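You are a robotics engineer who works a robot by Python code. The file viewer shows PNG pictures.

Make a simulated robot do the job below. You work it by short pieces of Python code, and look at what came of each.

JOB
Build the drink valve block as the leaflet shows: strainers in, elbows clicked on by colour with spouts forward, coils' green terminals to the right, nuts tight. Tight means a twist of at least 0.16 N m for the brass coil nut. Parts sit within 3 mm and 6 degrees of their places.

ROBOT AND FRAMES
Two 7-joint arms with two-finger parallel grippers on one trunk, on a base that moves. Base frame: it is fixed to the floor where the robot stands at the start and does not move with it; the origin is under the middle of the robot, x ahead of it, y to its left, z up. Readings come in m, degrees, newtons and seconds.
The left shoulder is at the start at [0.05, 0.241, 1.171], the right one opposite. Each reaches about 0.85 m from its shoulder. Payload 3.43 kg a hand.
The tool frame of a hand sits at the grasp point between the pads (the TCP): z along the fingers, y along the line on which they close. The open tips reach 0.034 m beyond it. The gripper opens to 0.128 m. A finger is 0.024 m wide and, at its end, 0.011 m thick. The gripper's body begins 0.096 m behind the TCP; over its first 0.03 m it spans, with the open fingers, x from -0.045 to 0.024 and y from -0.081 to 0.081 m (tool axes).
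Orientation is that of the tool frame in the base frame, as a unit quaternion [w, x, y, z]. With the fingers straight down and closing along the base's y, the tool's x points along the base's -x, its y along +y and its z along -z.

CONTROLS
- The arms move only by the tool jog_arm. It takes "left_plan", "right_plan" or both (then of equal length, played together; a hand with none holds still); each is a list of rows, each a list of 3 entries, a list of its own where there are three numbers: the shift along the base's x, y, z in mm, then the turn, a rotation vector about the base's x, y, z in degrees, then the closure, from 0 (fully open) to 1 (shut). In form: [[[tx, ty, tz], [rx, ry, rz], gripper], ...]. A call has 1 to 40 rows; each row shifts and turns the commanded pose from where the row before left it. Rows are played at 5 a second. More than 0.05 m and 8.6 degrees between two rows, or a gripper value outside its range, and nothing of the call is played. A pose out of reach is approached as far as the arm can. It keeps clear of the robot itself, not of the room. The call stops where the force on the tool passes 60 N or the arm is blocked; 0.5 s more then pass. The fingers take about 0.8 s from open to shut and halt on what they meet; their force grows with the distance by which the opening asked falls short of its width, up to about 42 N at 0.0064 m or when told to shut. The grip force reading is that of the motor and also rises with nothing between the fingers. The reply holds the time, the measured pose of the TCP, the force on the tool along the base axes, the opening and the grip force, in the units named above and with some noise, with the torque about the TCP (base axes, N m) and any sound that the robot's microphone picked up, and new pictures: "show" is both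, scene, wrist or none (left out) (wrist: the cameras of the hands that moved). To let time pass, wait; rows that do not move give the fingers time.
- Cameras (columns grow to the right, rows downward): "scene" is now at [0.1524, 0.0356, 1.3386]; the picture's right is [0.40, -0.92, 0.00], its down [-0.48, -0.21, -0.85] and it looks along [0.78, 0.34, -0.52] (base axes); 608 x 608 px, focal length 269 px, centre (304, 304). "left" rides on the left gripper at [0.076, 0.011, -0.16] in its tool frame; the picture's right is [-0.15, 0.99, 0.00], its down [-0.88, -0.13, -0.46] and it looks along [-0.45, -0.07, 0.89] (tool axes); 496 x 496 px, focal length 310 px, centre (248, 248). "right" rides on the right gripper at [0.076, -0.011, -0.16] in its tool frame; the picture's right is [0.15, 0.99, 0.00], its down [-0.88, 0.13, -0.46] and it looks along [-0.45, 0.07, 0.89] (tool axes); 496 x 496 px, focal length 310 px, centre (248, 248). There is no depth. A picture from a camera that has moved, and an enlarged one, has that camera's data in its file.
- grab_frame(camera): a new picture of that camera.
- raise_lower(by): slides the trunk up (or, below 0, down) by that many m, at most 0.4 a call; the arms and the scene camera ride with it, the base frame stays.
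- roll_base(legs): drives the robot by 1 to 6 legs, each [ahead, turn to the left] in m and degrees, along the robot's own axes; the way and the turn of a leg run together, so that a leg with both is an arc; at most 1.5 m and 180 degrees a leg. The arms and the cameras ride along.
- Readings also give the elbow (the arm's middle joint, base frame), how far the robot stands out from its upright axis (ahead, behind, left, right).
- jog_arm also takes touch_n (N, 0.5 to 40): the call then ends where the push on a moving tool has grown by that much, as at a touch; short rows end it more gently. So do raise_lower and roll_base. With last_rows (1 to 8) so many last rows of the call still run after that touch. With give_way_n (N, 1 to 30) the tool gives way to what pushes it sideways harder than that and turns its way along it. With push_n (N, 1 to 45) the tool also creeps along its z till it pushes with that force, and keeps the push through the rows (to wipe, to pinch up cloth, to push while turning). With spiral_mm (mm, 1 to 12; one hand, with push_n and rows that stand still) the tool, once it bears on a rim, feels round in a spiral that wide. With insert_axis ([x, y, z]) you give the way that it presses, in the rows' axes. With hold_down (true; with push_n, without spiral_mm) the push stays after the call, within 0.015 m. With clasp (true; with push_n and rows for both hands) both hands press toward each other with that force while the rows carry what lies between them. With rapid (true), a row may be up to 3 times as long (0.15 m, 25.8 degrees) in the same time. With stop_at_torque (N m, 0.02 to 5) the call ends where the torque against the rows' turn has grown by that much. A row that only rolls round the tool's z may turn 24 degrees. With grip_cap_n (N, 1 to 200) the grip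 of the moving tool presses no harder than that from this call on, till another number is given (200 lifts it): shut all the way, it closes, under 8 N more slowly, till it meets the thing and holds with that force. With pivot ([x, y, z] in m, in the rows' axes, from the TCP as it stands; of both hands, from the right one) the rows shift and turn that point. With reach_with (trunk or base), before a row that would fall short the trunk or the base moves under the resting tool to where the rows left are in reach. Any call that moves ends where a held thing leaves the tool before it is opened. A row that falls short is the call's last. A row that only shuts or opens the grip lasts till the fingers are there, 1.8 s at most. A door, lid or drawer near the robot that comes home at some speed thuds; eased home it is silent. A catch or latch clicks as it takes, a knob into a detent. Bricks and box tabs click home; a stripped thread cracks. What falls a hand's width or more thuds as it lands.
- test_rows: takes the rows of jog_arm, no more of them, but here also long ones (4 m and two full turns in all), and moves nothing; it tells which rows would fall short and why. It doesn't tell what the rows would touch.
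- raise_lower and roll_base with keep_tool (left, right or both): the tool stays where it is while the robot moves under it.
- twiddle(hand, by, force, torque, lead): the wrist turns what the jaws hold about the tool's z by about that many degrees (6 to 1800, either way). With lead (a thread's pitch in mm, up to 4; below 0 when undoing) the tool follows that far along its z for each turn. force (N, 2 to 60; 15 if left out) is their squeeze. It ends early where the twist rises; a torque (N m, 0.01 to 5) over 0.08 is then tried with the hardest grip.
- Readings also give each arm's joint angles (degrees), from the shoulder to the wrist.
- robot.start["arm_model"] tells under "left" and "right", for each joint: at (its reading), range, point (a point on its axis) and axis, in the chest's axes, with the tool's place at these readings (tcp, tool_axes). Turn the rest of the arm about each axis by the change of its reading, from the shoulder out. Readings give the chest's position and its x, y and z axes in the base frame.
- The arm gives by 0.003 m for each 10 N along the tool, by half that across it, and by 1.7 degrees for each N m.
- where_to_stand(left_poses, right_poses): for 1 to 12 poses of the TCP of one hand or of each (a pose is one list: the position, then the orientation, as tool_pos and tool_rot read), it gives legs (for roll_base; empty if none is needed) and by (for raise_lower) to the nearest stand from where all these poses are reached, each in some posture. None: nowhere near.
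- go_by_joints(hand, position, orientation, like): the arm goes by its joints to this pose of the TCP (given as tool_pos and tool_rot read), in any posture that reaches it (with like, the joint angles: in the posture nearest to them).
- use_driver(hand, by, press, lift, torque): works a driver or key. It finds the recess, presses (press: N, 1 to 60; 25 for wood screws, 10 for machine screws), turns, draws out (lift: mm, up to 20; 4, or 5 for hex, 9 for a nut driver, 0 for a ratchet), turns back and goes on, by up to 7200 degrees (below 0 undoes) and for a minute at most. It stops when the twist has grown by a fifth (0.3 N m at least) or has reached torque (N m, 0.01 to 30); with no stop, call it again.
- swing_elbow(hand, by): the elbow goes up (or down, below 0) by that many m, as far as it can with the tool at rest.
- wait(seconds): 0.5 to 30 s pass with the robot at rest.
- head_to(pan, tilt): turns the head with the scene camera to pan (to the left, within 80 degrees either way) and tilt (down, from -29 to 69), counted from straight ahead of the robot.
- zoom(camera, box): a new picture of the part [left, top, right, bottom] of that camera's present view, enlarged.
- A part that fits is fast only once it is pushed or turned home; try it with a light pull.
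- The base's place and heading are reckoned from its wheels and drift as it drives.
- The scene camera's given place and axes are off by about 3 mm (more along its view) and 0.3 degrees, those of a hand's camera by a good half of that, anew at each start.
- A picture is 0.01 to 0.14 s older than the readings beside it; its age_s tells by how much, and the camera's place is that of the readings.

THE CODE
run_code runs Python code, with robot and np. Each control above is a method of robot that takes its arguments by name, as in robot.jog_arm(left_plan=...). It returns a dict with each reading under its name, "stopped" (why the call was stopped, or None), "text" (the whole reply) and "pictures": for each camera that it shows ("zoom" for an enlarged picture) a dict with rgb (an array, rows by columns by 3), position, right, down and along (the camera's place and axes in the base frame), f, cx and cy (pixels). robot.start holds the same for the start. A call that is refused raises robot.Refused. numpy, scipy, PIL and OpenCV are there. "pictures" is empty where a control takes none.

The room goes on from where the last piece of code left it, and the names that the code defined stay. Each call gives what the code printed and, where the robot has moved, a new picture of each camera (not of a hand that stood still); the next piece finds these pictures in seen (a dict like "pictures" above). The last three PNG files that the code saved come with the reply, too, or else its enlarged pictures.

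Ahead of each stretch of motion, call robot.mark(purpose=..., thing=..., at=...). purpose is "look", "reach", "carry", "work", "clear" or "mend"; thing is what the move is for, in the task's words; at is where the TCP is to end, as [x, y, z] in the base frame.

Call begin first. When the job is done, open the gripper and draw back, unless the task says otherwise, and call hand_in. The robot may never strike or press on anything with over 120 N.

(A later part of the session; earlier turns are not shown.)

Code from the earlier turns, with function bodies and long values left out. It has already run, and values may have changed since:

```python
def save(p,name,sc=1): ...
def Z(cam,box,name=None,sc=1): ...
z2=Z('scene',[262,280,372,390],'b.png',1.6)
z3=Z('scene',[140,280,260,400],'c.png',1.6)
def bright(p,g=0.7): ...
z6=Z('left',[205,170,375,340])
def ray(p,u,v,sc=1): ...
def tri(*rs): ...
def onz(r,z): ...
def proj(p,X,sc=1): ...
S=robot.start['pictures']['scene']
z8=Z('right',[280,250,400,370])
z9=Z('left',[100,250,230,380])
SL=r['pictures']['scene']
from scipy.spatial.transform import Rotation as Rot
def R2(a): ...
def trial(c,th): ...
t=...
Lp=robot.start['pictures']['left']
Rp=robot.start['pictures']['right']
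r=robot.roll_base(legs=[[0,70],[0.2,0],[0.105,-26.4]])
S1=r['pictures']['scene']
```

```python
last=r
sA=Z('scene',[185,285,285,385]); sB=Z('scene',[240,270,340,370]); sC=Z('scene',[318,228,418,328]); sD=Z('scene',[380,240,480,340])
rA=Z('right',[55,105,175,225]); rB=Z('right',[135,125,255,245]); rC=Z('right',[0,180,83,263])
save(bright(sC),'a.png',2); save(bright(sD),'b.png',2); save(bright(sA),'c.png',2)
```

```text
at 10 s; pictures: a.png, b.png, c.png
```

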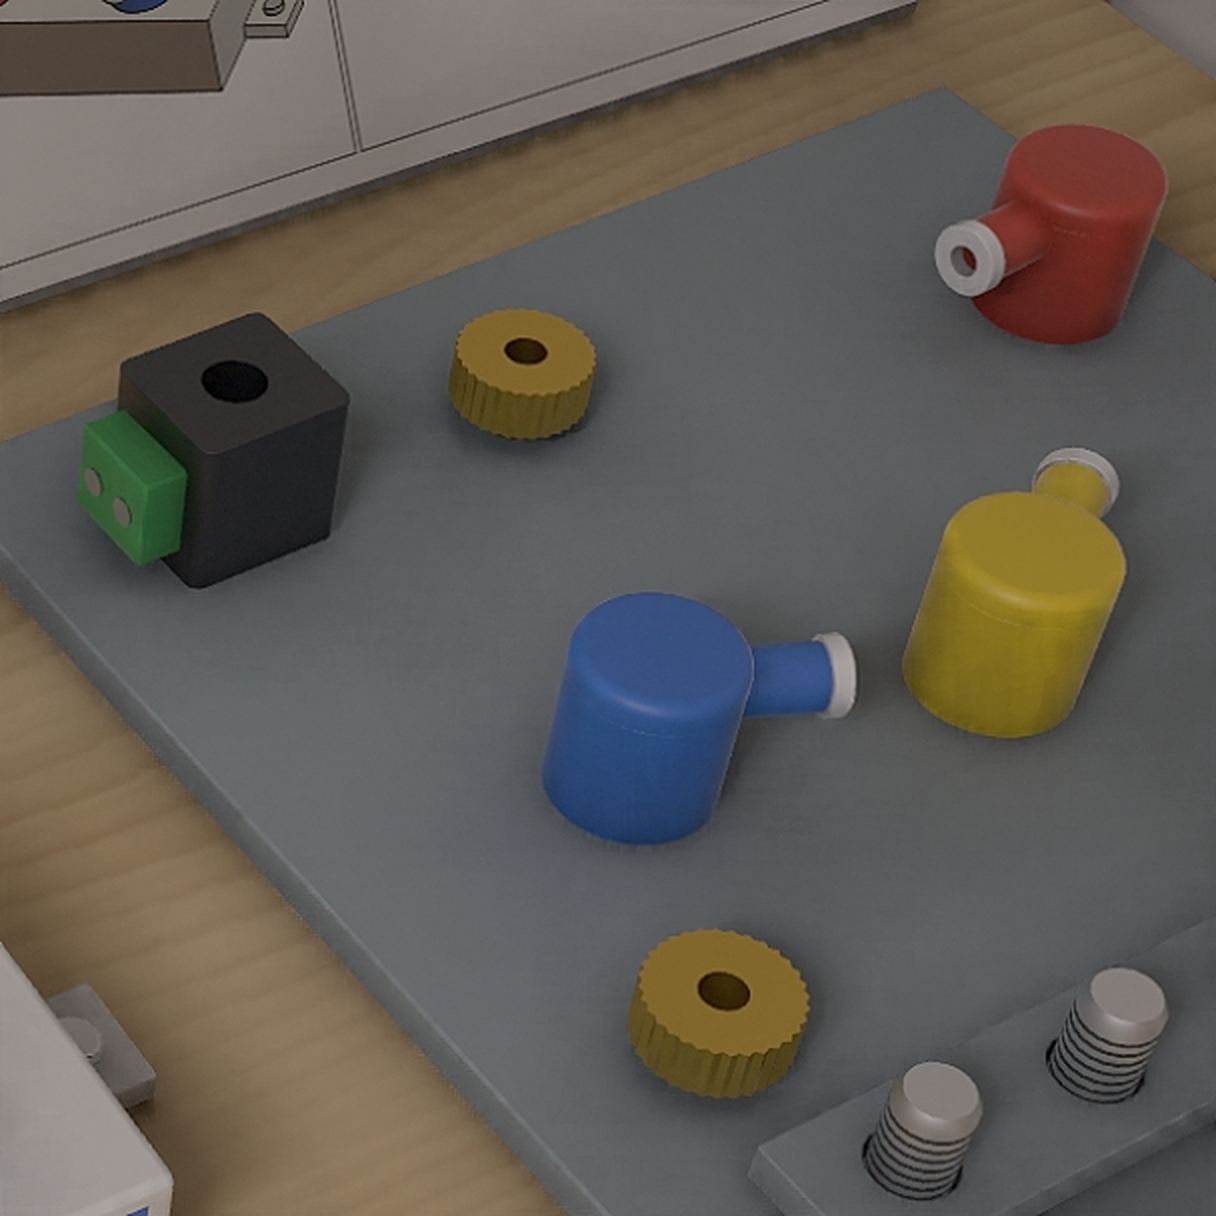

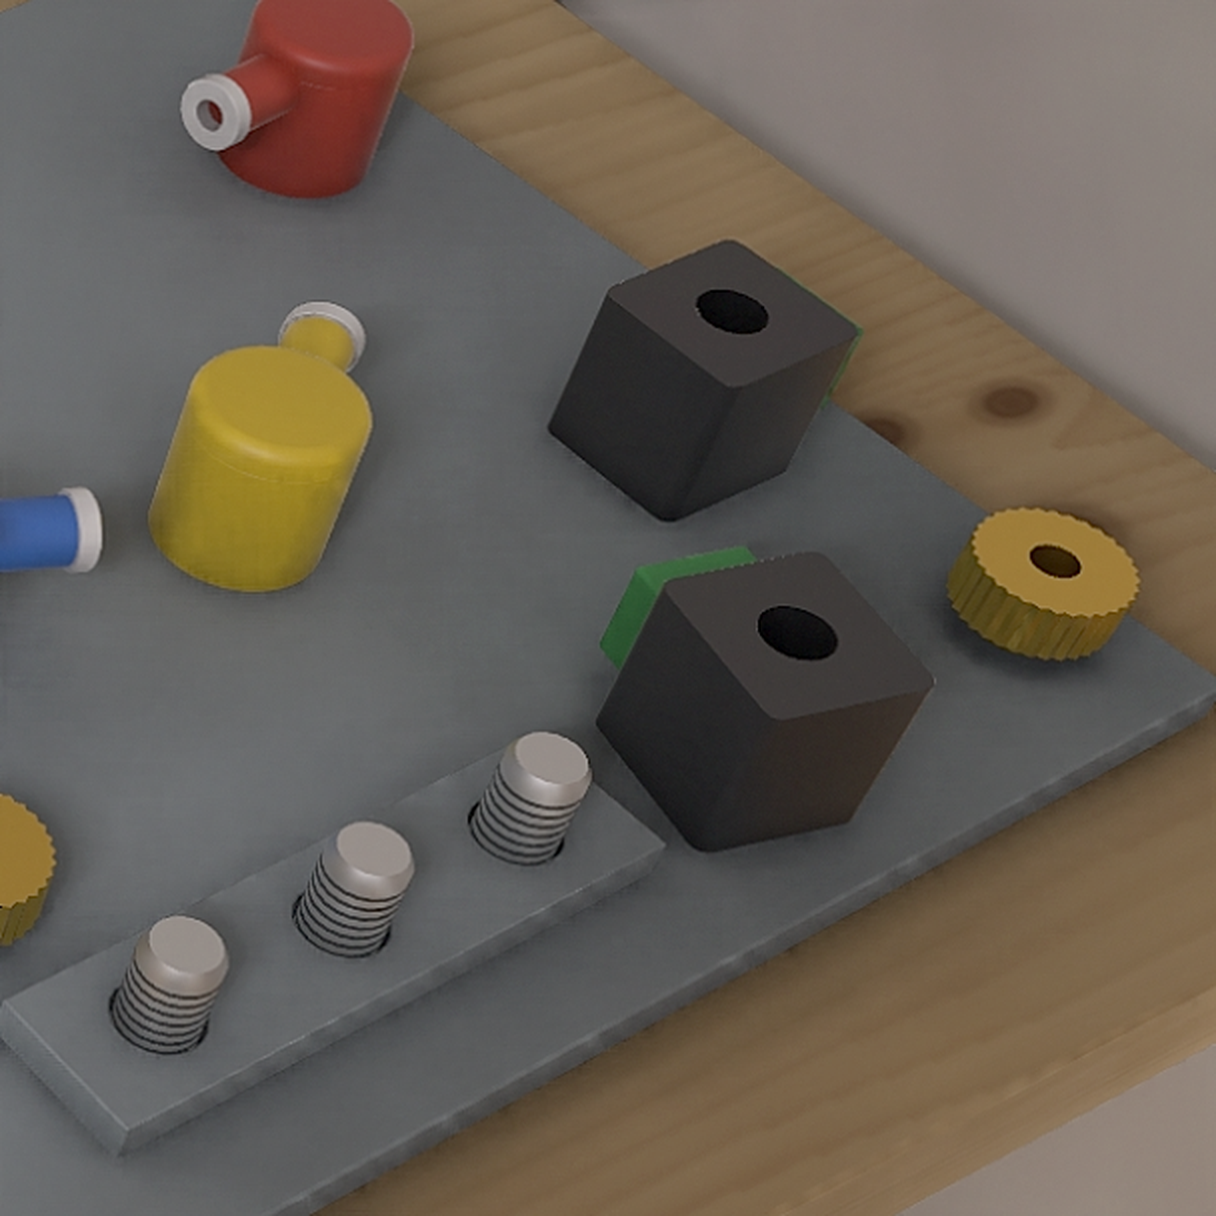

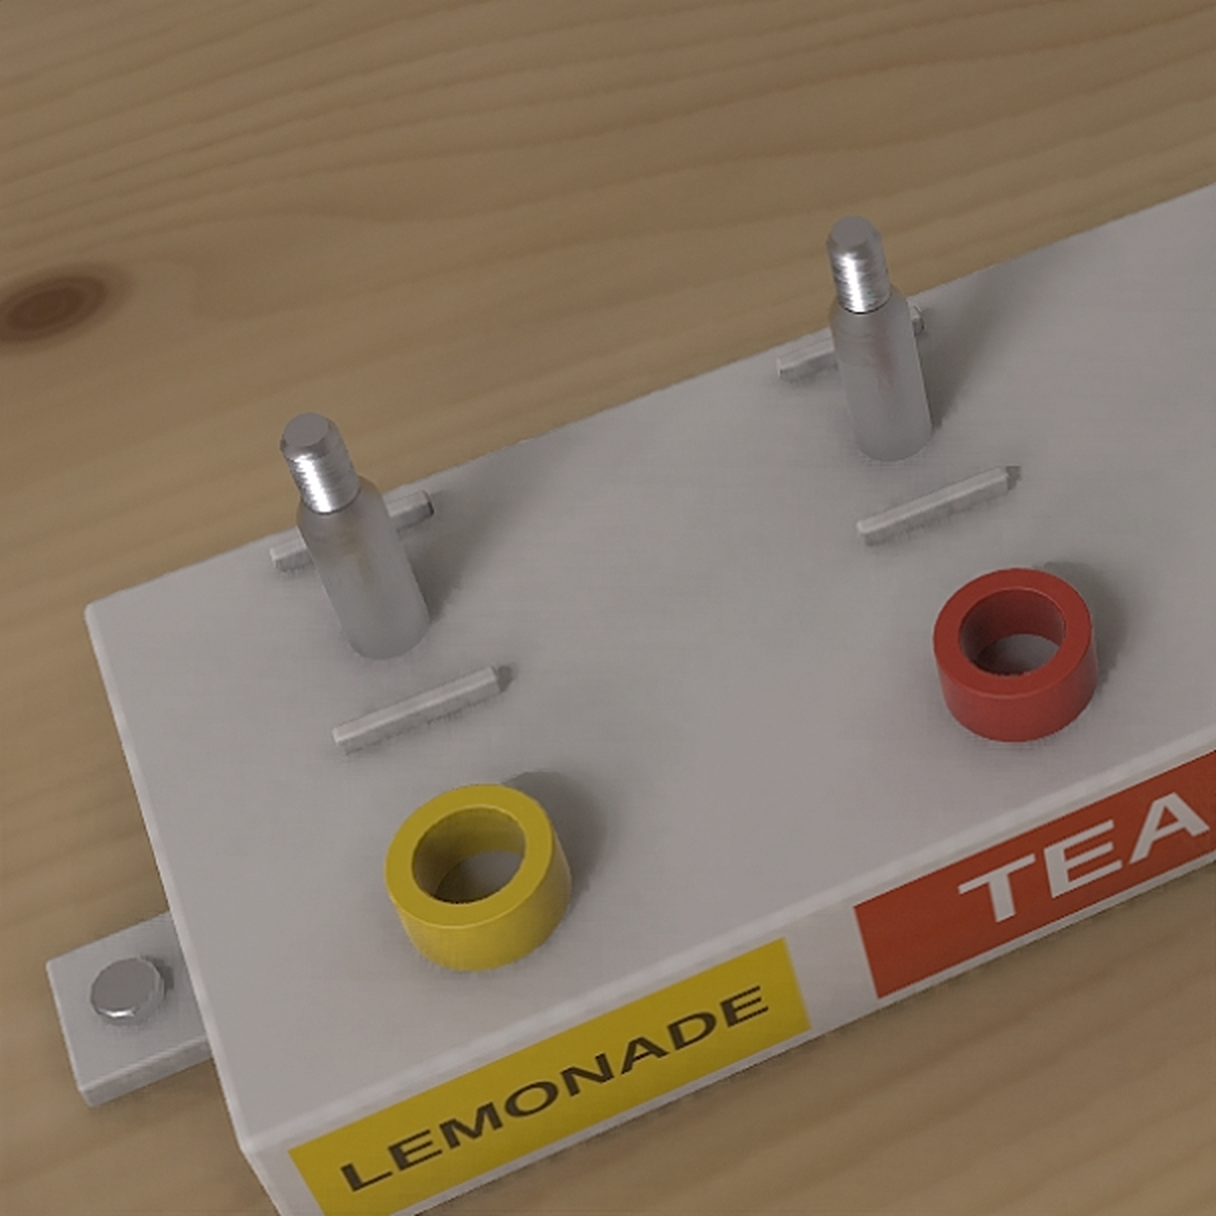

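```python
save(bright(sB),'a.png',2); save(bright(rA),'b.png',2); save(bright(rB),'c.png',2)
```

```text
at 10 s; pictures: a.png, b.png, c.png
```

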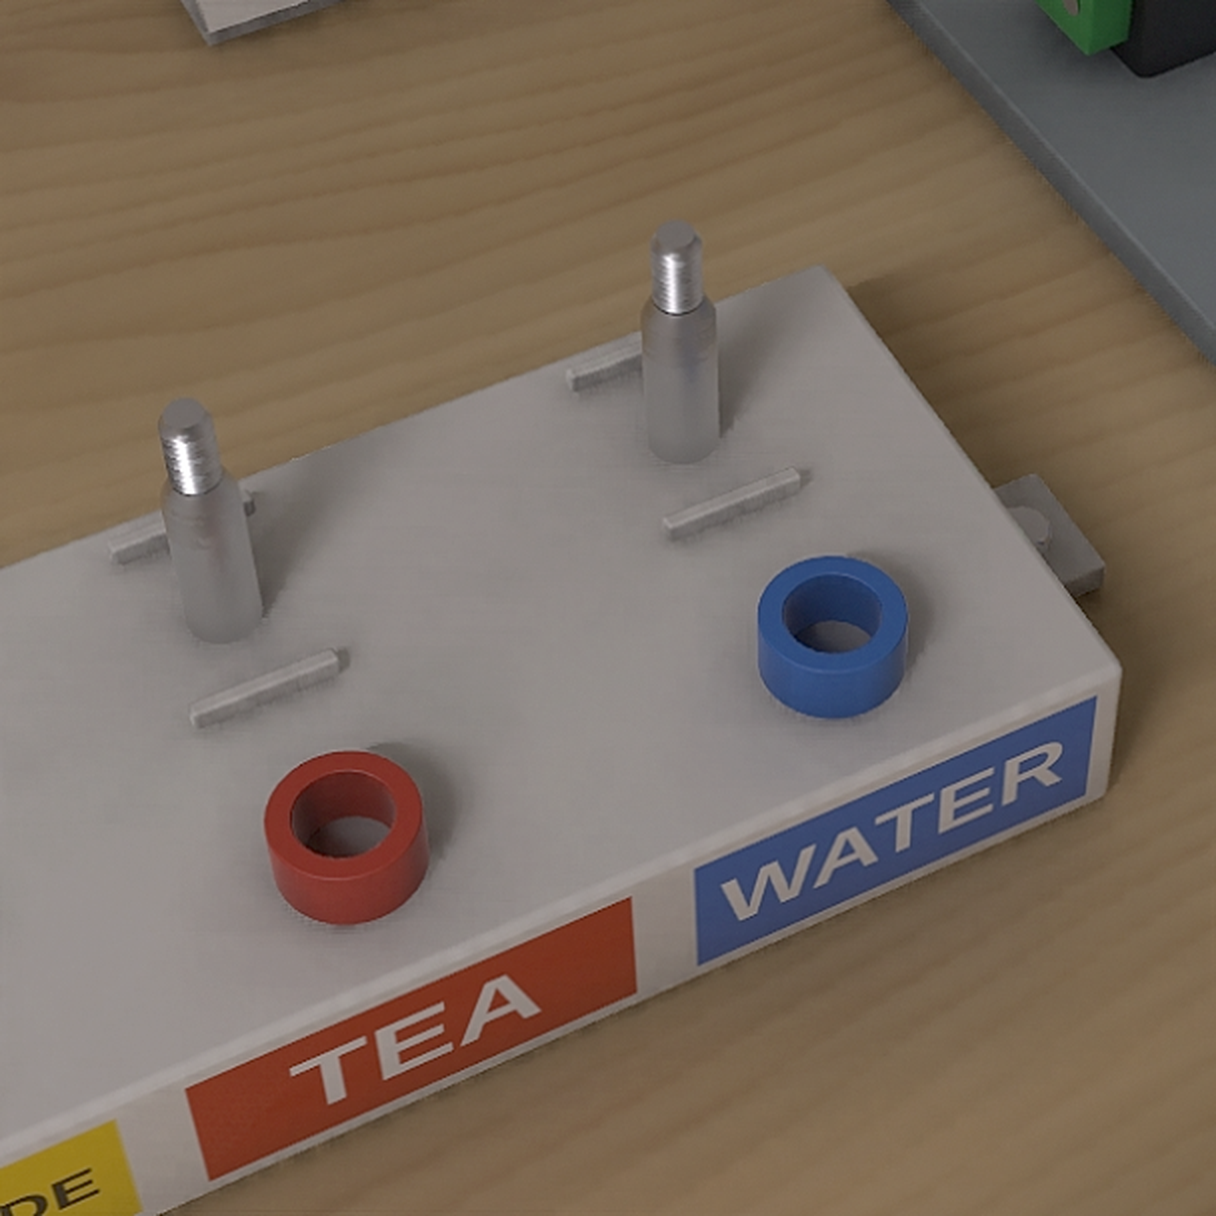

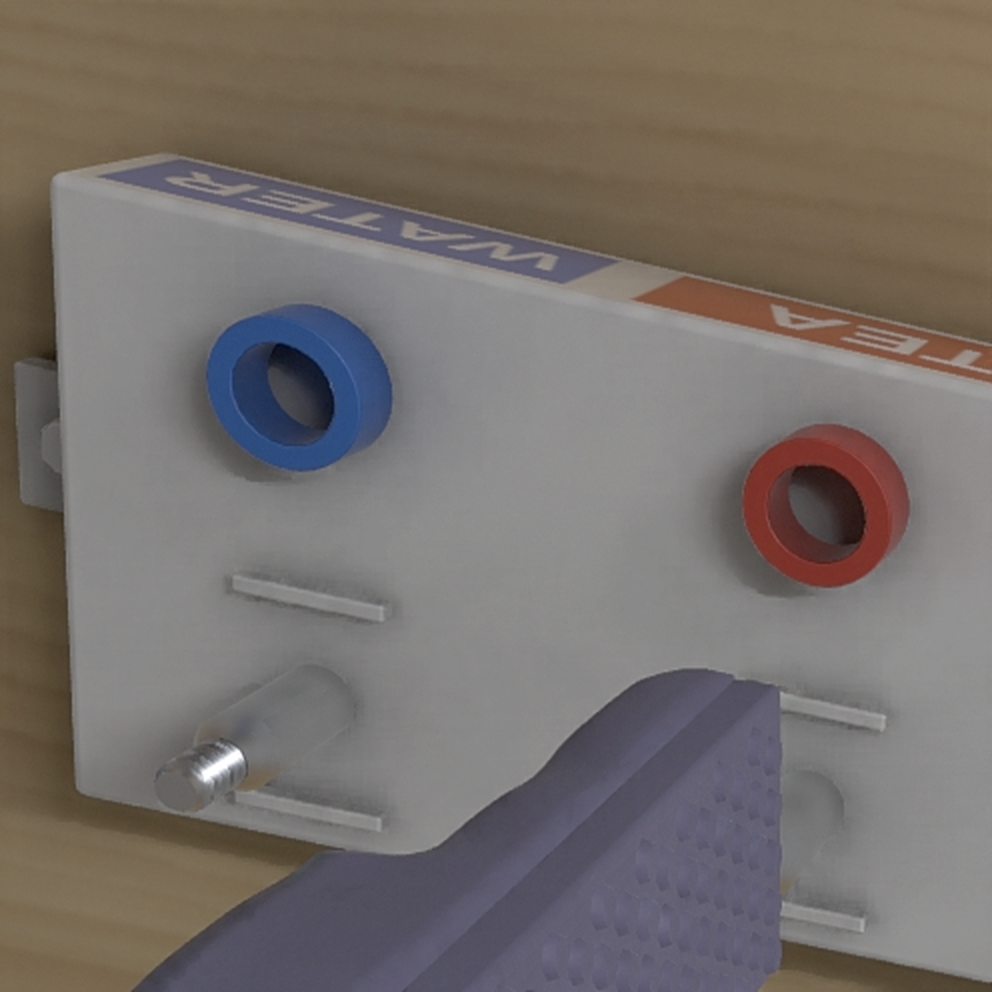

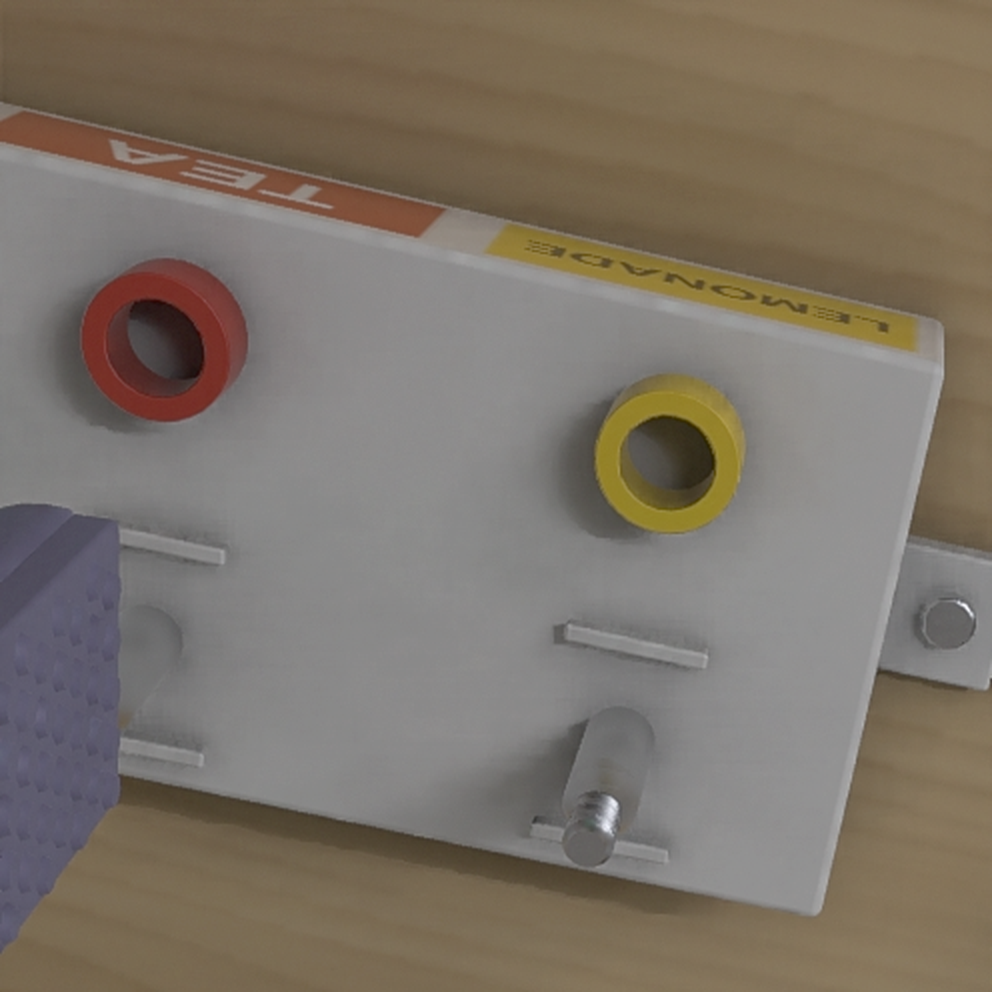

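```python
from scipy.optimize import least_squares
import cv2
from scipy.ndimage import map_coordinates, gaussian_filter
OBS=[]  # (name, cam, stand, viewid, pic, u, v, sigma_px)
def ob(name,cam,stand,vid,p,u,v,sc=2,sig=0.8): OBS.append((name,cam,stand,vid,{k:p[k] for k in p if k!='rgb'},u/sc,v/sc,sig))
for n,uv in {'pY':(205,557),'pR':(499,508),'pB':(777,463),'tY':(202,355),'tR':(484,315),'tB':(753,275)}.items(): ob(n,'scene',0,'s0',z3,*uv,1.6,1)
for n,uv in {'pY':(688,300),'pR':(447,519),'pB':(230,713),'tY':(873,500),'tR':(611,714)}.items(): ob(n,'left',0,'l0',z6,*uv,2,1)
for n,uv in {'cA':(189,208),'cB':(881,326),'cC':(810,481),'n1':(391,225),'n2':(300,533),'s1':(370,585),'s2':(508,556),'s3':(641,528),'eB':(341,359),'eY':(586,336),'eR':(744,165)}.items(): ob(n,'scene',0,'s0',z2,*uv,1.6,1 if n[0]!='e' else 2)
for n,uv in {'s1':(335,444),'n2':(476,471)}.items(): ob(n,'left',0,'l0',z9,*uv,1.6,1)
for n,uv in {'s1':(610,467),'s2':(469,529)}.items(): ob(n,'right',0,'r0',z8,*uv,1.6,1)
for n,uv in {'pY':(469,854),'pR':(1012,631),'tY':(308,431),'tR':(853,233),'scr':(124,985)}.items(): ob(n,'scene',1,'s1',sA,*uv)
for n,uv in {'pB':(832,614),'tB':(676,236)}.items(): ob(n,'scene',1,'s1',sB,*uv)
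for n,uv in {'cA':(234,381),'n1':(525,350),'n2':(724,990),'eB':(661,650),'eY':(1035,545),'eR':(1087,168)}.items(): ob(n,'scene',1,'s1',sC,*uv,2,0.8 if n[0]!='e' else 2)
for n,uv in {'cB':(732,311),'cC':(797,632),'n3':(1055,560),'s1':(186,944),'s2':(372,849),'s3':(551,757)}.items(): ob(n,'scene',1,'s1',sD,*uv)
for n,uv in {'pB':(283,394),'pR':(817,513),'tB':(180,788)}.items(): ob(n,'right',1,'r1',rA,*uv)
for n,uv in {'pY':(667,462),'tY':(588,846),'scr':(949,622)}.items(): ob(n,'right',1,'r1',rB,*uv)
CAL={'scene':np.zeros(6),'right':np.zeros(6),'left':np.zeros(6)}; DR=np.zeros(3); PTS={}
def fix(p,cam,stand=1,cal=None,dr=None,dv=None):
    c=(CAL if cal is None else cal)[cam]
    M=np.stack([p['right'],p['down'],p['along']],1).astype(float)
    o=np.array(p['position'])+M@c[:3]; M=M@Rot.from_rotvec(c[3:]).as_matrix()
    if dv is not None:
        o=o+dv[:3]; M=Rot.from_rotvec(dv[3:]).as_matrix()@M
    if stand==0:
        d=DR if dr is None else dr
        Q=Rot.from_rotvec([0,0,d[2]]).as_matrix(); o=Q@o+[d[0],d[1],0]; M=Q@M
    q=dict(p); q.update(position=o,right=M[:,0],down=M[:,1],along=M[:,2]); return q
EQZ=[['pY','pR','pB'],['tY','tR','tB'],['cA','cB','cC'],['n1','n2','n3'],['s1','s2','s3'],['eB','eY','eR']]
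EXTRA=[]
def bundle(verbose=True):
    global DR,DV
    names=sorted({o[0] for o in OBS}); vids=sorted({o[3] for o in OBS})
    for n in names:
        if n not in PTS:
            oo=[o for o in OBS if o[0]==n]
            rs=[ray(fix(o[4],o[1],o[2]),o[5],o[6]) for o in oo]
            PTS[n]=tri(*rs)[0] if len({o[3] for o in oo})>1 else onz(rs[0],0.91)
    x0=np.r_[CAL['scene'],CAL['right'],CAL['left'],DR,np.zeros(6*len(vids)),np.concatenate([PTS[n] for n in names])]
    nv=21+6*len(vids)
    def un(x): return {'scene':x[:6],'right':x[6:12],'left':x[12:18]},x[18:21],dict(zip(vids,x[21:nv].reshape(-1,6))),dict(zip(names,x[nv:].reshape(-1,3)))
    def f(x):
        cal,dr,dv,P=un(x); res=[]; cache={}
        for n,cam,st,vid,p,u,v,sg in OBS:
            if vid not in cache: cache[vid]=fix(p,cam,st,cal,dr,dv[vid])
            q=dict(cache[vid]); q.update(f=p['f'],cx=p['cx'],cy=p['cy'])
            res+=list((proj(q,P[n])-[u,v])/sg)
        for c,k in (('scene',1),('right',.6),('left',.6)):
            res+=list(cal[c]/(k*np.array([.002,.002,.004,.004,.004,.004])))
        res+=list(dr/[.01,.01,.03])
        for v in vids: res+=list(dv[v]/(np.array([.0002]*3+[.0005]*3)*(3 if v.endswith('0') and len(v)==2 else 1)))
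        for g in EQZ:
            g=[n for n in g if n in P]
            for a in g[1:]: res.append((P[a][2]-P[g[0]][2])/.0001)
        res+=list((P['pY']+P['pB']-2*P['pR'])/.0001)+list((P['tY']-P['pY']-P['tR']+P['pR'])/.0001)+list((P['tB']-P['pB']-P['tR']+P['pR'])/.0001)
        for e in EXTRA: res+=list(e(P,cal))
        return np.array(res)
    s=least_squares(f,x0,x_scale=0.001,loss='soft_l1',f_scale=2)
    cal,DR,DV,P=un(s.x); CAL.update(cal); PTS.update(P)
    C=np.linalg.inv(s.jac.T@s.jac); sd=np.sqrt(np.diag(C))
    if verbose:
        print('cost',s.cost,'n',len(s.fun))
        for i,c in enumerate(('scene','right')): print(c,CAL[c][:3]*1000,np.degrees(CAL[c][3:]),'sd',sd[6*i:6*i+3]*1000)
        for i,n in enumerate(names): print(n,PTS[n],(sd[nv+3*i:nv+3*i+3]*1000).round(2))
        for i,o in enumerate(OBS):
            if np.abs(s.fun[2*i:2*i+2]).max()>2.5: print('big',o[0],o[3],s.fun[2*i:2*i+2])
bundle(); print(DR)
d=PTS['pB']-PTS['pY']; print(np.degrees(np.arctan2(d[1],d[0]))+90,np.linalg.norm(d),PTS['tR']-PTS['pR'])
```

```text
cost 7.433385915683643 n 174
scene [ 0.8944 -0.1364 -1.846 ] [ 0.0085 -0.075  -0.0073] sd [1.4734 1.3906 1.5278]
right [ 0.3549 -0.4543 -1.6044] [ 0.0368  0.0428 -0.0627] sd [1.0091 1.01   1.6037]
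cA [0.7523 0.3527 0.9234] [2.59 1.46 2.63]
cB [0.7731 0.1234 0.9234] [2.69 2.15 2.63]
cC [0.6885 0.1247 0.9234] [2.33 2.09 2.63]
eB [0.6937 0.2716 0.9222] [2.63 1.67 2.82]
eR [0.8545 0.1893 0.9222] [3.5  2.07 2.82]
eY [0.734  0.2062 0.9222] [2.85 1.9  2.82]
n1 [0.7955 0.2973 0.9055] [2.81 1.62 2.7 ]
n2 [0.6313 0.257  0.9055] [2.06 1.59 2.7 ]
n3 [0.7358 0.0669 0.9055] [2.64 2.44 2.7 ]
pB [0.5608 0.3856 0.9273] [1.78 1.18 2.64]
pR [0.5116 0.4482 0.9273] [1.56 1.06 2.64]
pY [0.4623 0.5108 0.9273] [1.37 1.06 2.64]
s1 [0.6079 0.2253 0.9153] [1.89 1.67 2.53]
s2 [0.6334 0.1953 0.9153] [2.01 1.79 2.54]
s3 [0.6596 0.1648 0.9153] [2.14 1.92 2.54]
scr [0.452  0.5685 0.89  ] [1.47 1.32 3.22]
tB [0.6014 0.4177 0.9618] [1.97 1.15 2.54]
tR [0.5522 0.4802 0.9618] [1.74 1.08 2.54]
tY [0.503  0.5428 0.9618] [1.54 1.13 2.54]
[-0.0018 -0.0014 -0.0094]
38.199055361198724 0.1592493686824146 [0.0406 0.032  0.0344]
at 10 s; pictures: none, as the robot has not moved
```

```python
TH=38.2
def T(p): p=np.asarray(p); return np.r_[R2(-TH)@p[:2],p[2:]]
def B(q): q=np.asarray(q); return np.r_[R2(TH)@q[:2],q[2:]]
fC,fD,fA,fB=[fix(p,'scene') for p in (sC,sD,sA,sB)]
def ang(d): return np.degrees(np.arctan2(d[1],d[0]))
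for n,p,cs in [('cA',fC,[(117,362),(262,309),(353,398),(205,457)]),('cB',fD,[(603,290),(733,236),(863,332),(733,392)]),('cC',fD,[(660,581),(820,548),(941,686),(775,724)])]:
    P=np.array([T(onz(ray(p,*c,2),PTS[n][2])) for c in cs])
    print(n,T(PTS[n]),P.mean(0),[ (round(ang(P[(i+1)%4]-P[i]),1),round(np.linalg.norm(P[(i+1)%4]-P[i])*1000,1)) for i in range(4)])
def vert(p,uv,xy,sc=2):
    o,d=ray(p,*uv,sc); t=(np.asarray(xy)[:2]-o[:2])@d[:2]/(d[:2]@d[:2]); return (o+t*d)[2]
print('coil bottom',vert(fC,(197,587),onz(ray(fC,207,454,2),PTS['cA'][2])),vert(fD,(668,521),onz(ray(fD,733,388,2),PTS['cA'][2])))
print('block top',vert(fB,(832,717),onz(ray(fB,833,672,2),PTS['pB'][2])))
def dia(p,a,b,z): return round(1000*np.linalg.norm(onz(ray(p,*a,2),z)-onz(ray(p,*b,2),z)),1)
print('port',dia(fB,(758,614),(908,614),.9273),dia(fB,(782,614),(882,614),.9273),'post',dia(fB,(652,270),(702,270),.956),dia(fB,(642,335),(718,335),.942))
print('nut',dia(fC,(454,351),(597,351),.9055),dia(fC,(504,351),(547,351),.9055),'coilhole',dia(fC,(201,381),(268,381),.9234),'elbow',dia(fC,(569,655),(753,668),.921),'str',dia(fD,(136,955),(229,962),.914))
f0=fix(z2,'scene',0)
for n,a,b in [('eB',(447,389),(843,675)),('eY',(650,316),(1078,484)),('eR',(658,205),(963,260))]:
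    x,e=tri(ray(f0,*a,1.6),ray(fC,*b,2)); d=T(x)-T(PTS[n]); print(n,T(PTS[n]),d,ang(d),e)
for n,a,b in [('lTL',(212,212),(343/1.6,210/1.6)),('lTR',(338.5,205),(608/1.6,171/1.6)),('lBL',(226,308),(412/1.6,436/1.6)),('lBR',(349,291),(629/1.6,365/1.6)),('tabFR',(420,355),(820/1.6,485/1.6))]:
    x,e=tri(ray(fix(S,'scene',0),*a),ray(fix(S1,'scene'),*b)); print(n,T(x),e)
print('rack',tri(ray(f0,316,685,1.6),ray(fD,127,1131,2)))
for n in PTS: print(n,T(PTS[n]))
print('elbow',T(last['right_elbow']),'tcp',T(last['right_tool_pos']),'chest',T(last['chest position']))
save(bright(Z('right',[0,150,180,330])),'a.png',1.5); save(bright(Z('right',[316,180,496,360])),'b.png',1.5); save(bright(Z('scene',[110,90,300,280])),'c.png',1.5)
```

```text
cA [ 0.8093 -0.1881  0.9234] [ 0.8095 -0.1882  0.9234] [(np.float64(-88.1), np.float64(33.3)), (np.float64(-178.9), np.float64(30.8)), (np.float64(92.9), np.float64(33.8)), (np.float64(0.3), np.float64(31.5))]
cB [ 0.6839 -0.3811  0.9234] [ 0.6838 -0.3813  0.9234] [(np.float64(-89.2), np.float64(33.5)), (np.float64(-180.0), np.float64(31.3)), (np.float64(91.9), np.float64(33.7)), (np.float64(-0.4), np.float64(32.0))]
cC [ 0.6182 -0.3278  0.9234] [ 0.618  -0.3279  0.9234] [(np.float64(-102.5), np.float64(31.1)), (np.float64(166.9), np.float64(33.7)), (np.float64(78.3), np.float64(31.5)), (np.float64(-13.8), np.float64(34.1))]
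coil bottom 0.8904957930797557 0.8904949469460922
block top 0.9161564441356999
port 22.7 15.1 post 7.7 11.9
nut 28.6 8.6 coilhole 12.7 elbow 31.7 str 14.4
eB [ 0.7131 -0.2156  0.9222] [-0.0152 -0.0294 -0.0065] -117.33360223518754 [0.42, 0.42]
eY [ 0.7043 -0.2919  0.9222] [ 0.0156 -0.027  -0.0079] -60.05417319487162 [0.04, 0.04]
eR [ 0.7886 -0.3796  0.9222] [-0.004   0.0328 -0.0089] 96.96430922176047 [0.04, 0.04]
lTL [ 1.0386 -0.0195  1.1463] [0.14, 0.14]
lTR [ 1.0493 -0.4416  1.1428] [0.32, 0.32]
lBL [ 0.8938 -0.0196  0.8847] [0.86, 0.86]
lBR [ 0.9003 -0.4412  0.8801] [0.05, 0.05]
tabFR [ 0.5501 -0.4821  0.8774] [0.2, 0.2]
rack (array([0.583 , 0.2309, 0.8977]), [0.01, 0.01])
cA [ 0.8093 -0.1881  0.9234]
cB [ 0.6839 -0.3811  0.9234]
cC [ 0.6182 -0.3278  0.9234]
eB [ 0.7131 -0.2156  0.9222]
eR [ 0.7886 -0.3796  0.9222]
eY [ 0.7043 -0.2919  0.9222]
n1 [ 0.809  -0.2583  0.9055]
n2 [ 0.6551 -0.1884  0.9055]
n3 [ 0.6195 -0.4024  0.9055]
pB [ 0.6792 -0.0438  0.9273]
pR [0.6792 0.0359 0.9273]
pY [0.6792 0.1155 0.9273]
s1 [ 0.617  -0.1988  0.9153]
s2 [ 0.6185 -0.2382  0.9153]
s3 [ 0.6203 -0.2784  0.9153]
scr [0.7068 0.1672 0.89  ]
tB [ 0.7309 -0.0437  0.9618]
tR [0.7309 0.0359 0.9618]
tY [0.7309 0.1155 0.9618]
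elbow [ 0.6165 -0.1357  1.3055] tcp [0.6435 0.1493 1.163 ] chest [0.2715 0.1356 1.1717]
at 10 s; pictures: a.png, b.png, c.png
```

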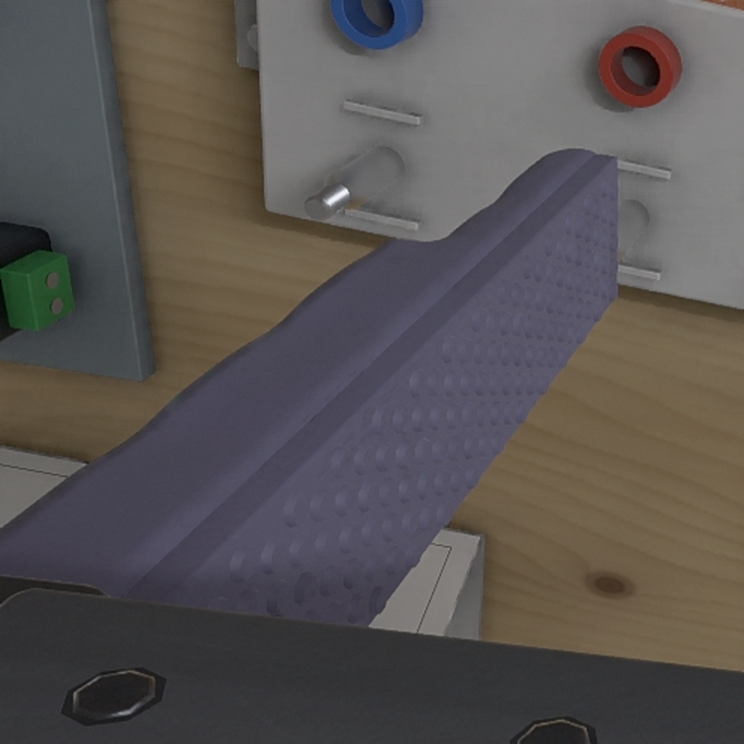

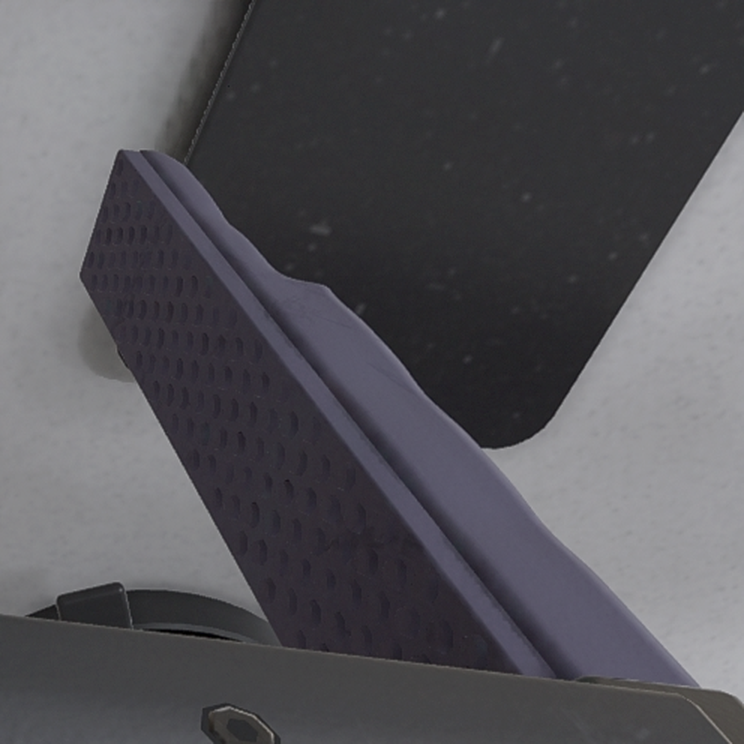

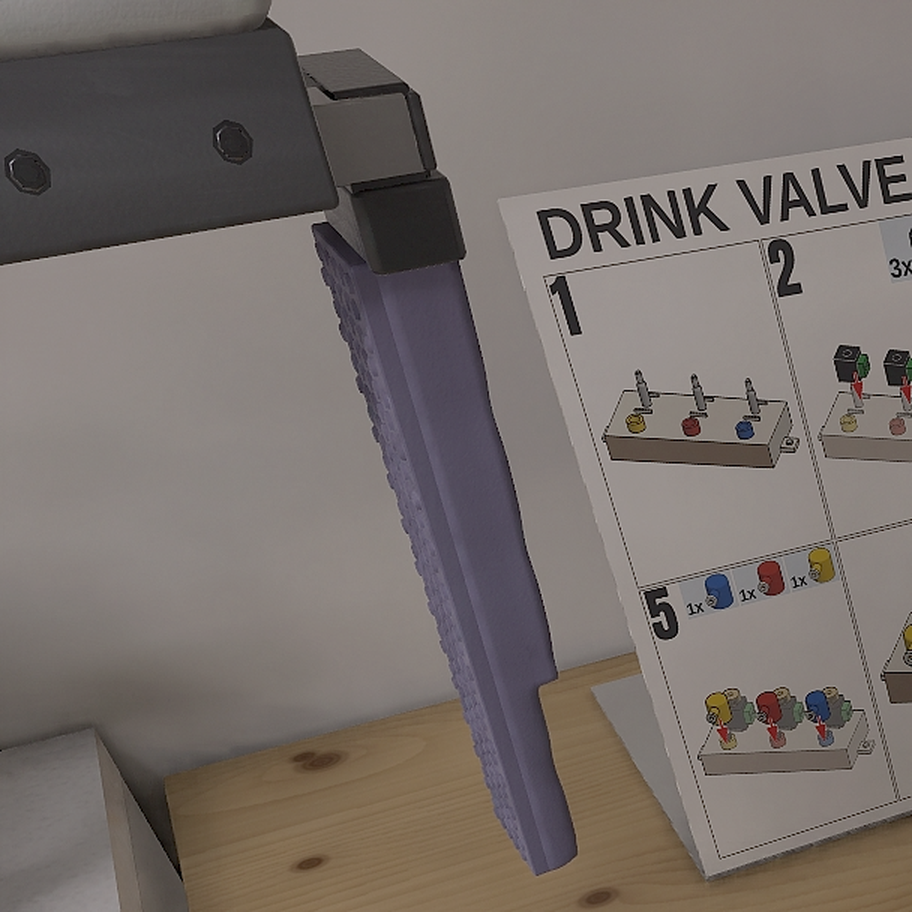

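```python
def Rq(q): return Rot.from_quat([q[1],q[2],q[3],q[0]])
def Rphi(phi): return Rot.from_euler('z',phi+TH-180,degrees=True)*Rq([0,0,1,0])
def st(r=None):
    r=r or last; Rm=Rq(r['right_tool_rot']).as_matrix()
    return T(r['right_tool_pos']),ang(T(Rm[:,0])),np.degrees(T(Rm[:,2])[:2])
def rep(r=None):
    r=r or last; p,ph,tl=st(r)
    print('t',r['clock'],'tcp',p,'phi %.1f'%ph,'tilt',tl.round(2),'F',T(r['right_wrist_force']).round(1),'M',T(r['right_torque']).round(3),'open',r['right_opening'],'gf',r['right_grip_force'],'\n  j',r['right_joint angles'],'elb',T(r['right_elbow']).round(3),'chest',r['chest position'][2],'stop:',r['stopped'])
    known=('clock','left_','right_tool','right_wrist_force:','right_torque:','right_opening','right_grip_force','right_joint','right_elbow','trunk travel','robot x','stands out','chest ','head pan')
    for ln in r['text'].split('\n'):
        if not ln.startswith(known): print('  >',ln)
G=lambda w: float(np.clip(1-w/0.128,0,1))
grip=0.0
def rounded(P,rad):
    P=[np.array(p,float) for p in P]; out=[P[0]]
    for i in range(1,len(P)-1):
        a,b,c=P[i-1],P[i],P[i+1]; la,lc=np.linalg.norm(a-b),np.linalg.norm(c-b)
        ra=min(rad,la*(0.8 if i==1 else .5)); rc=min(rad,lc*(0.9 if i==len(P)-2 else .5))
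        p0=b+(a-b)/la*ra; p2=b+(c-b)/lc*rc
        for t in np.linspace(0,1,15): out.append((1-t)**2*p0+2*t*(1-t)*b+t*t*p2)
    out.append(P[-1]); out=np.array(out)
    s=np.r_[0,np.cumsum(np.linalg.norm(np.diff(out,axis=0),axis=1))]
    u=np.linspace(0,s[-1],600)
    return np.stack([np.interp(u,s,out[:,k]) for k in range(3)],1),u
def plan(vias,dphi=None,phi=None,g=None,v=0.042,rad=0.05,rs=(0,0),gs=(0.0,0.6),acc=0.014):
    """vias in table frame. phi: final heading; dphi: hint for the way round. rs: metres at start/end with no turning"""
    p0,ph0,_=st(); R0=Rq(last['right_tool_rot'])
    if phi is None: phi=PHI
    d=(phi-ph0+180)%360-180
    if dphi is not None: d+=360*round((dphi-d)/360)
    tilt=(Rphi(ph0)*R0.inv()).as_rotvec()
    C,u=rounded([p0]+list(vias),rad); L=max(u[-1],1e-6)
    w=np.clip((u-rs[0])/max(L-rs[0]-rs[1],1e-6),0,1)
    vl=np.minimum(v,np.sqrt(2*acc*(np.minimum(u,L-u)+1e-4)))
    dt=np.maximum(np.diff(u)/(0.5*(vl[1:]+vl[:-1])),np.abs(np.diff(w)*d)/8.3)
    t=np.r_[0,np.cumsum(dt)]; n=max(1,int(np.ceil(t[-1])))
    tt=np.linspace(0,t[-1],n+1); rows=[]; pp=p0; Rp=R0
    for i in range(1,n+1):
        p=np.array([np.interp(tt[i],t,C[:,k]) for k in range(3)]); wi=np.interp(tt[i],t,w) if i<n else 1
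        Ri=Rot.from_euler('z',d*wi,degrees=True)*Rot.from_rotvec(tilt*wi)*R0
        gi=grip if g is None else grip+(g-grip)*float(np.clip((i/n-gs[0])/(gs[1]-gs[0]),0,1))
        rows.append([[float(x) for x in B(p-pp)*1000],[float(x) for x in np.degrees((Ri*Rp.inv()).as_rotvec())],gi]); pp=p; Rp=Ri
    return rows,phi
def jog(rows,**kw):
    global last,grip
    last=robot.jog_arm(right_plan=rows,**kw); grip=rows[-1][2]; rep(); return last
def go(vias,jk={},**kw):
    global PHI
    rows,PHI=plan(vias,**kw); return jog(rows,**jk)
def mark(purpose,thing,q): robot.mark(purpose=purpose,thing=thing,at=[float(x) for x in B(q)])
def tool2base(x,r=None):
    r=r or last; return np.array(r['right_tool_pos'])+Rq(r['right_tool_rot']).apply(x)
def base2tool(x,r=None):
    r=r or last; return Rq(r['right_tool_rot']).inv().apply(np.asarray(x)-np.array(r['right_tool_pos']))
R1=robot.grab_frame(camera='right')['pictures']['right']
print('cam in tool',base2tool(R1['position']))
for nm,pp in (('raw',R1),('fixed',fix(R1,'right'))):
  for uv in [(617/744*180,150+156/744*180),(617/744*180,150+296/744*180),(316+121/744*180,180+150/744*180),(316+79/744*180,180+275/744*180)]:
    print(nm,base2tool(onz(ray(pp,*uv),last['right_tool_pos'][2]-0.034))*1000)
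c=T(PTS['cC'])
rows,_=plan([[c[0],c[1],1.04],[c[0],c[1],0.975]],phi=167.5,g=G(0.046),rad=0.08)
print(len(rows),robot.test_rows(right_plan=rows)['text'])
```

```text
cam in tool [ 0.0759 -0.0114 -0.1603]
raw [ 11.1546 -65.2056  34.1297]
raw [-12.4003 -65.1176  34.1124]
raw [10.6595 64.4433 33.8877]
raw [-12.306   63.9033  33.8721]
fixed [ 11.9949 -65.2496  34.1304]
fixed [-11.6952 -65.1256  34.1129]
fixed [11.6654 65.1876 33.8871]
fixed [-11.434   64.6688  33.8713]
16 every row is in reach
at 10 s; pictures: scene
```

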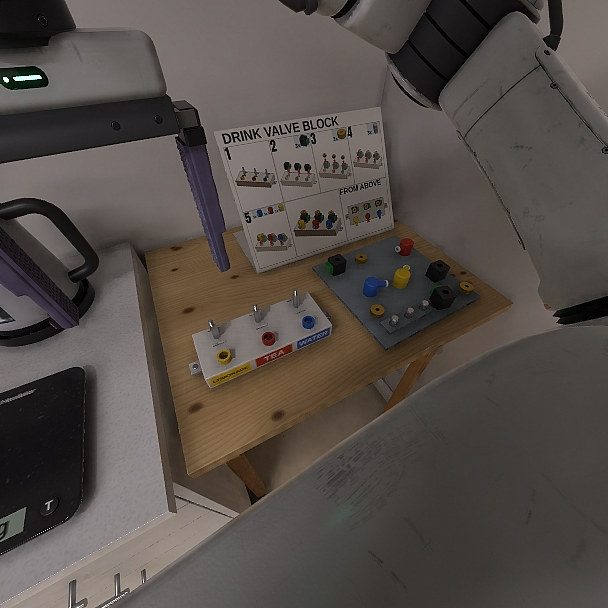

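```python
mark('reach','coil',[c[0],c[1],0.936])
go([[c[0],c[1],1.04],[c[0],c[1],0.975]],phi=167.5,g=G(0.046),rad=0.08)
def ZA(cam,X,half,name=None,sc=2,g=0.7):
    full=robot.grab_frame(camera=cam)['pictures'][cam]; n=full['rgb'].shape[0]
    u,v=proj(fix(full,cam),X); l=int(np.clip(round(u-half),0,n-2*half)); t=int(np.clip(round(v-half),0,n-2*half))
    p=Z(cam,[l,t,l+2*half,t+2*half])
    if name: save(bright(p,g),name,sc)
    return p
h1=ZA('right',PTS['cC'],70,'a.png'); h1b=ZA('right',PTS['s2'],70,'b.png'); s2a=ZA('scene',PTS['cC']+[0,0,.01],50,'c.png',1.6); r2=last
print(proj(fix(h1,'right'),PTS['cC'],2))
```

```text
t 14.0 tcp [ 0.6184 -0.327   0.9756] phi 167.3 tilt [0.15 0.05] F [ 0.9  0.5 -0.1] M [ 0.012  0.016 -0.01 ] open 0.046 gf 0.1 
  j [103.7, 99.7, -94.2, 115.1, -88.2, 99.2, -147.3] elb [ 0.332 -0.413  1.162] chest 1.1718 stop: None
  > right joints allow a turn about the tool's z of: [320.0, -20.0]
[497.6441 495.7161]
at 14 s; pictures: scene, right, a.png, b.png, c.png
```

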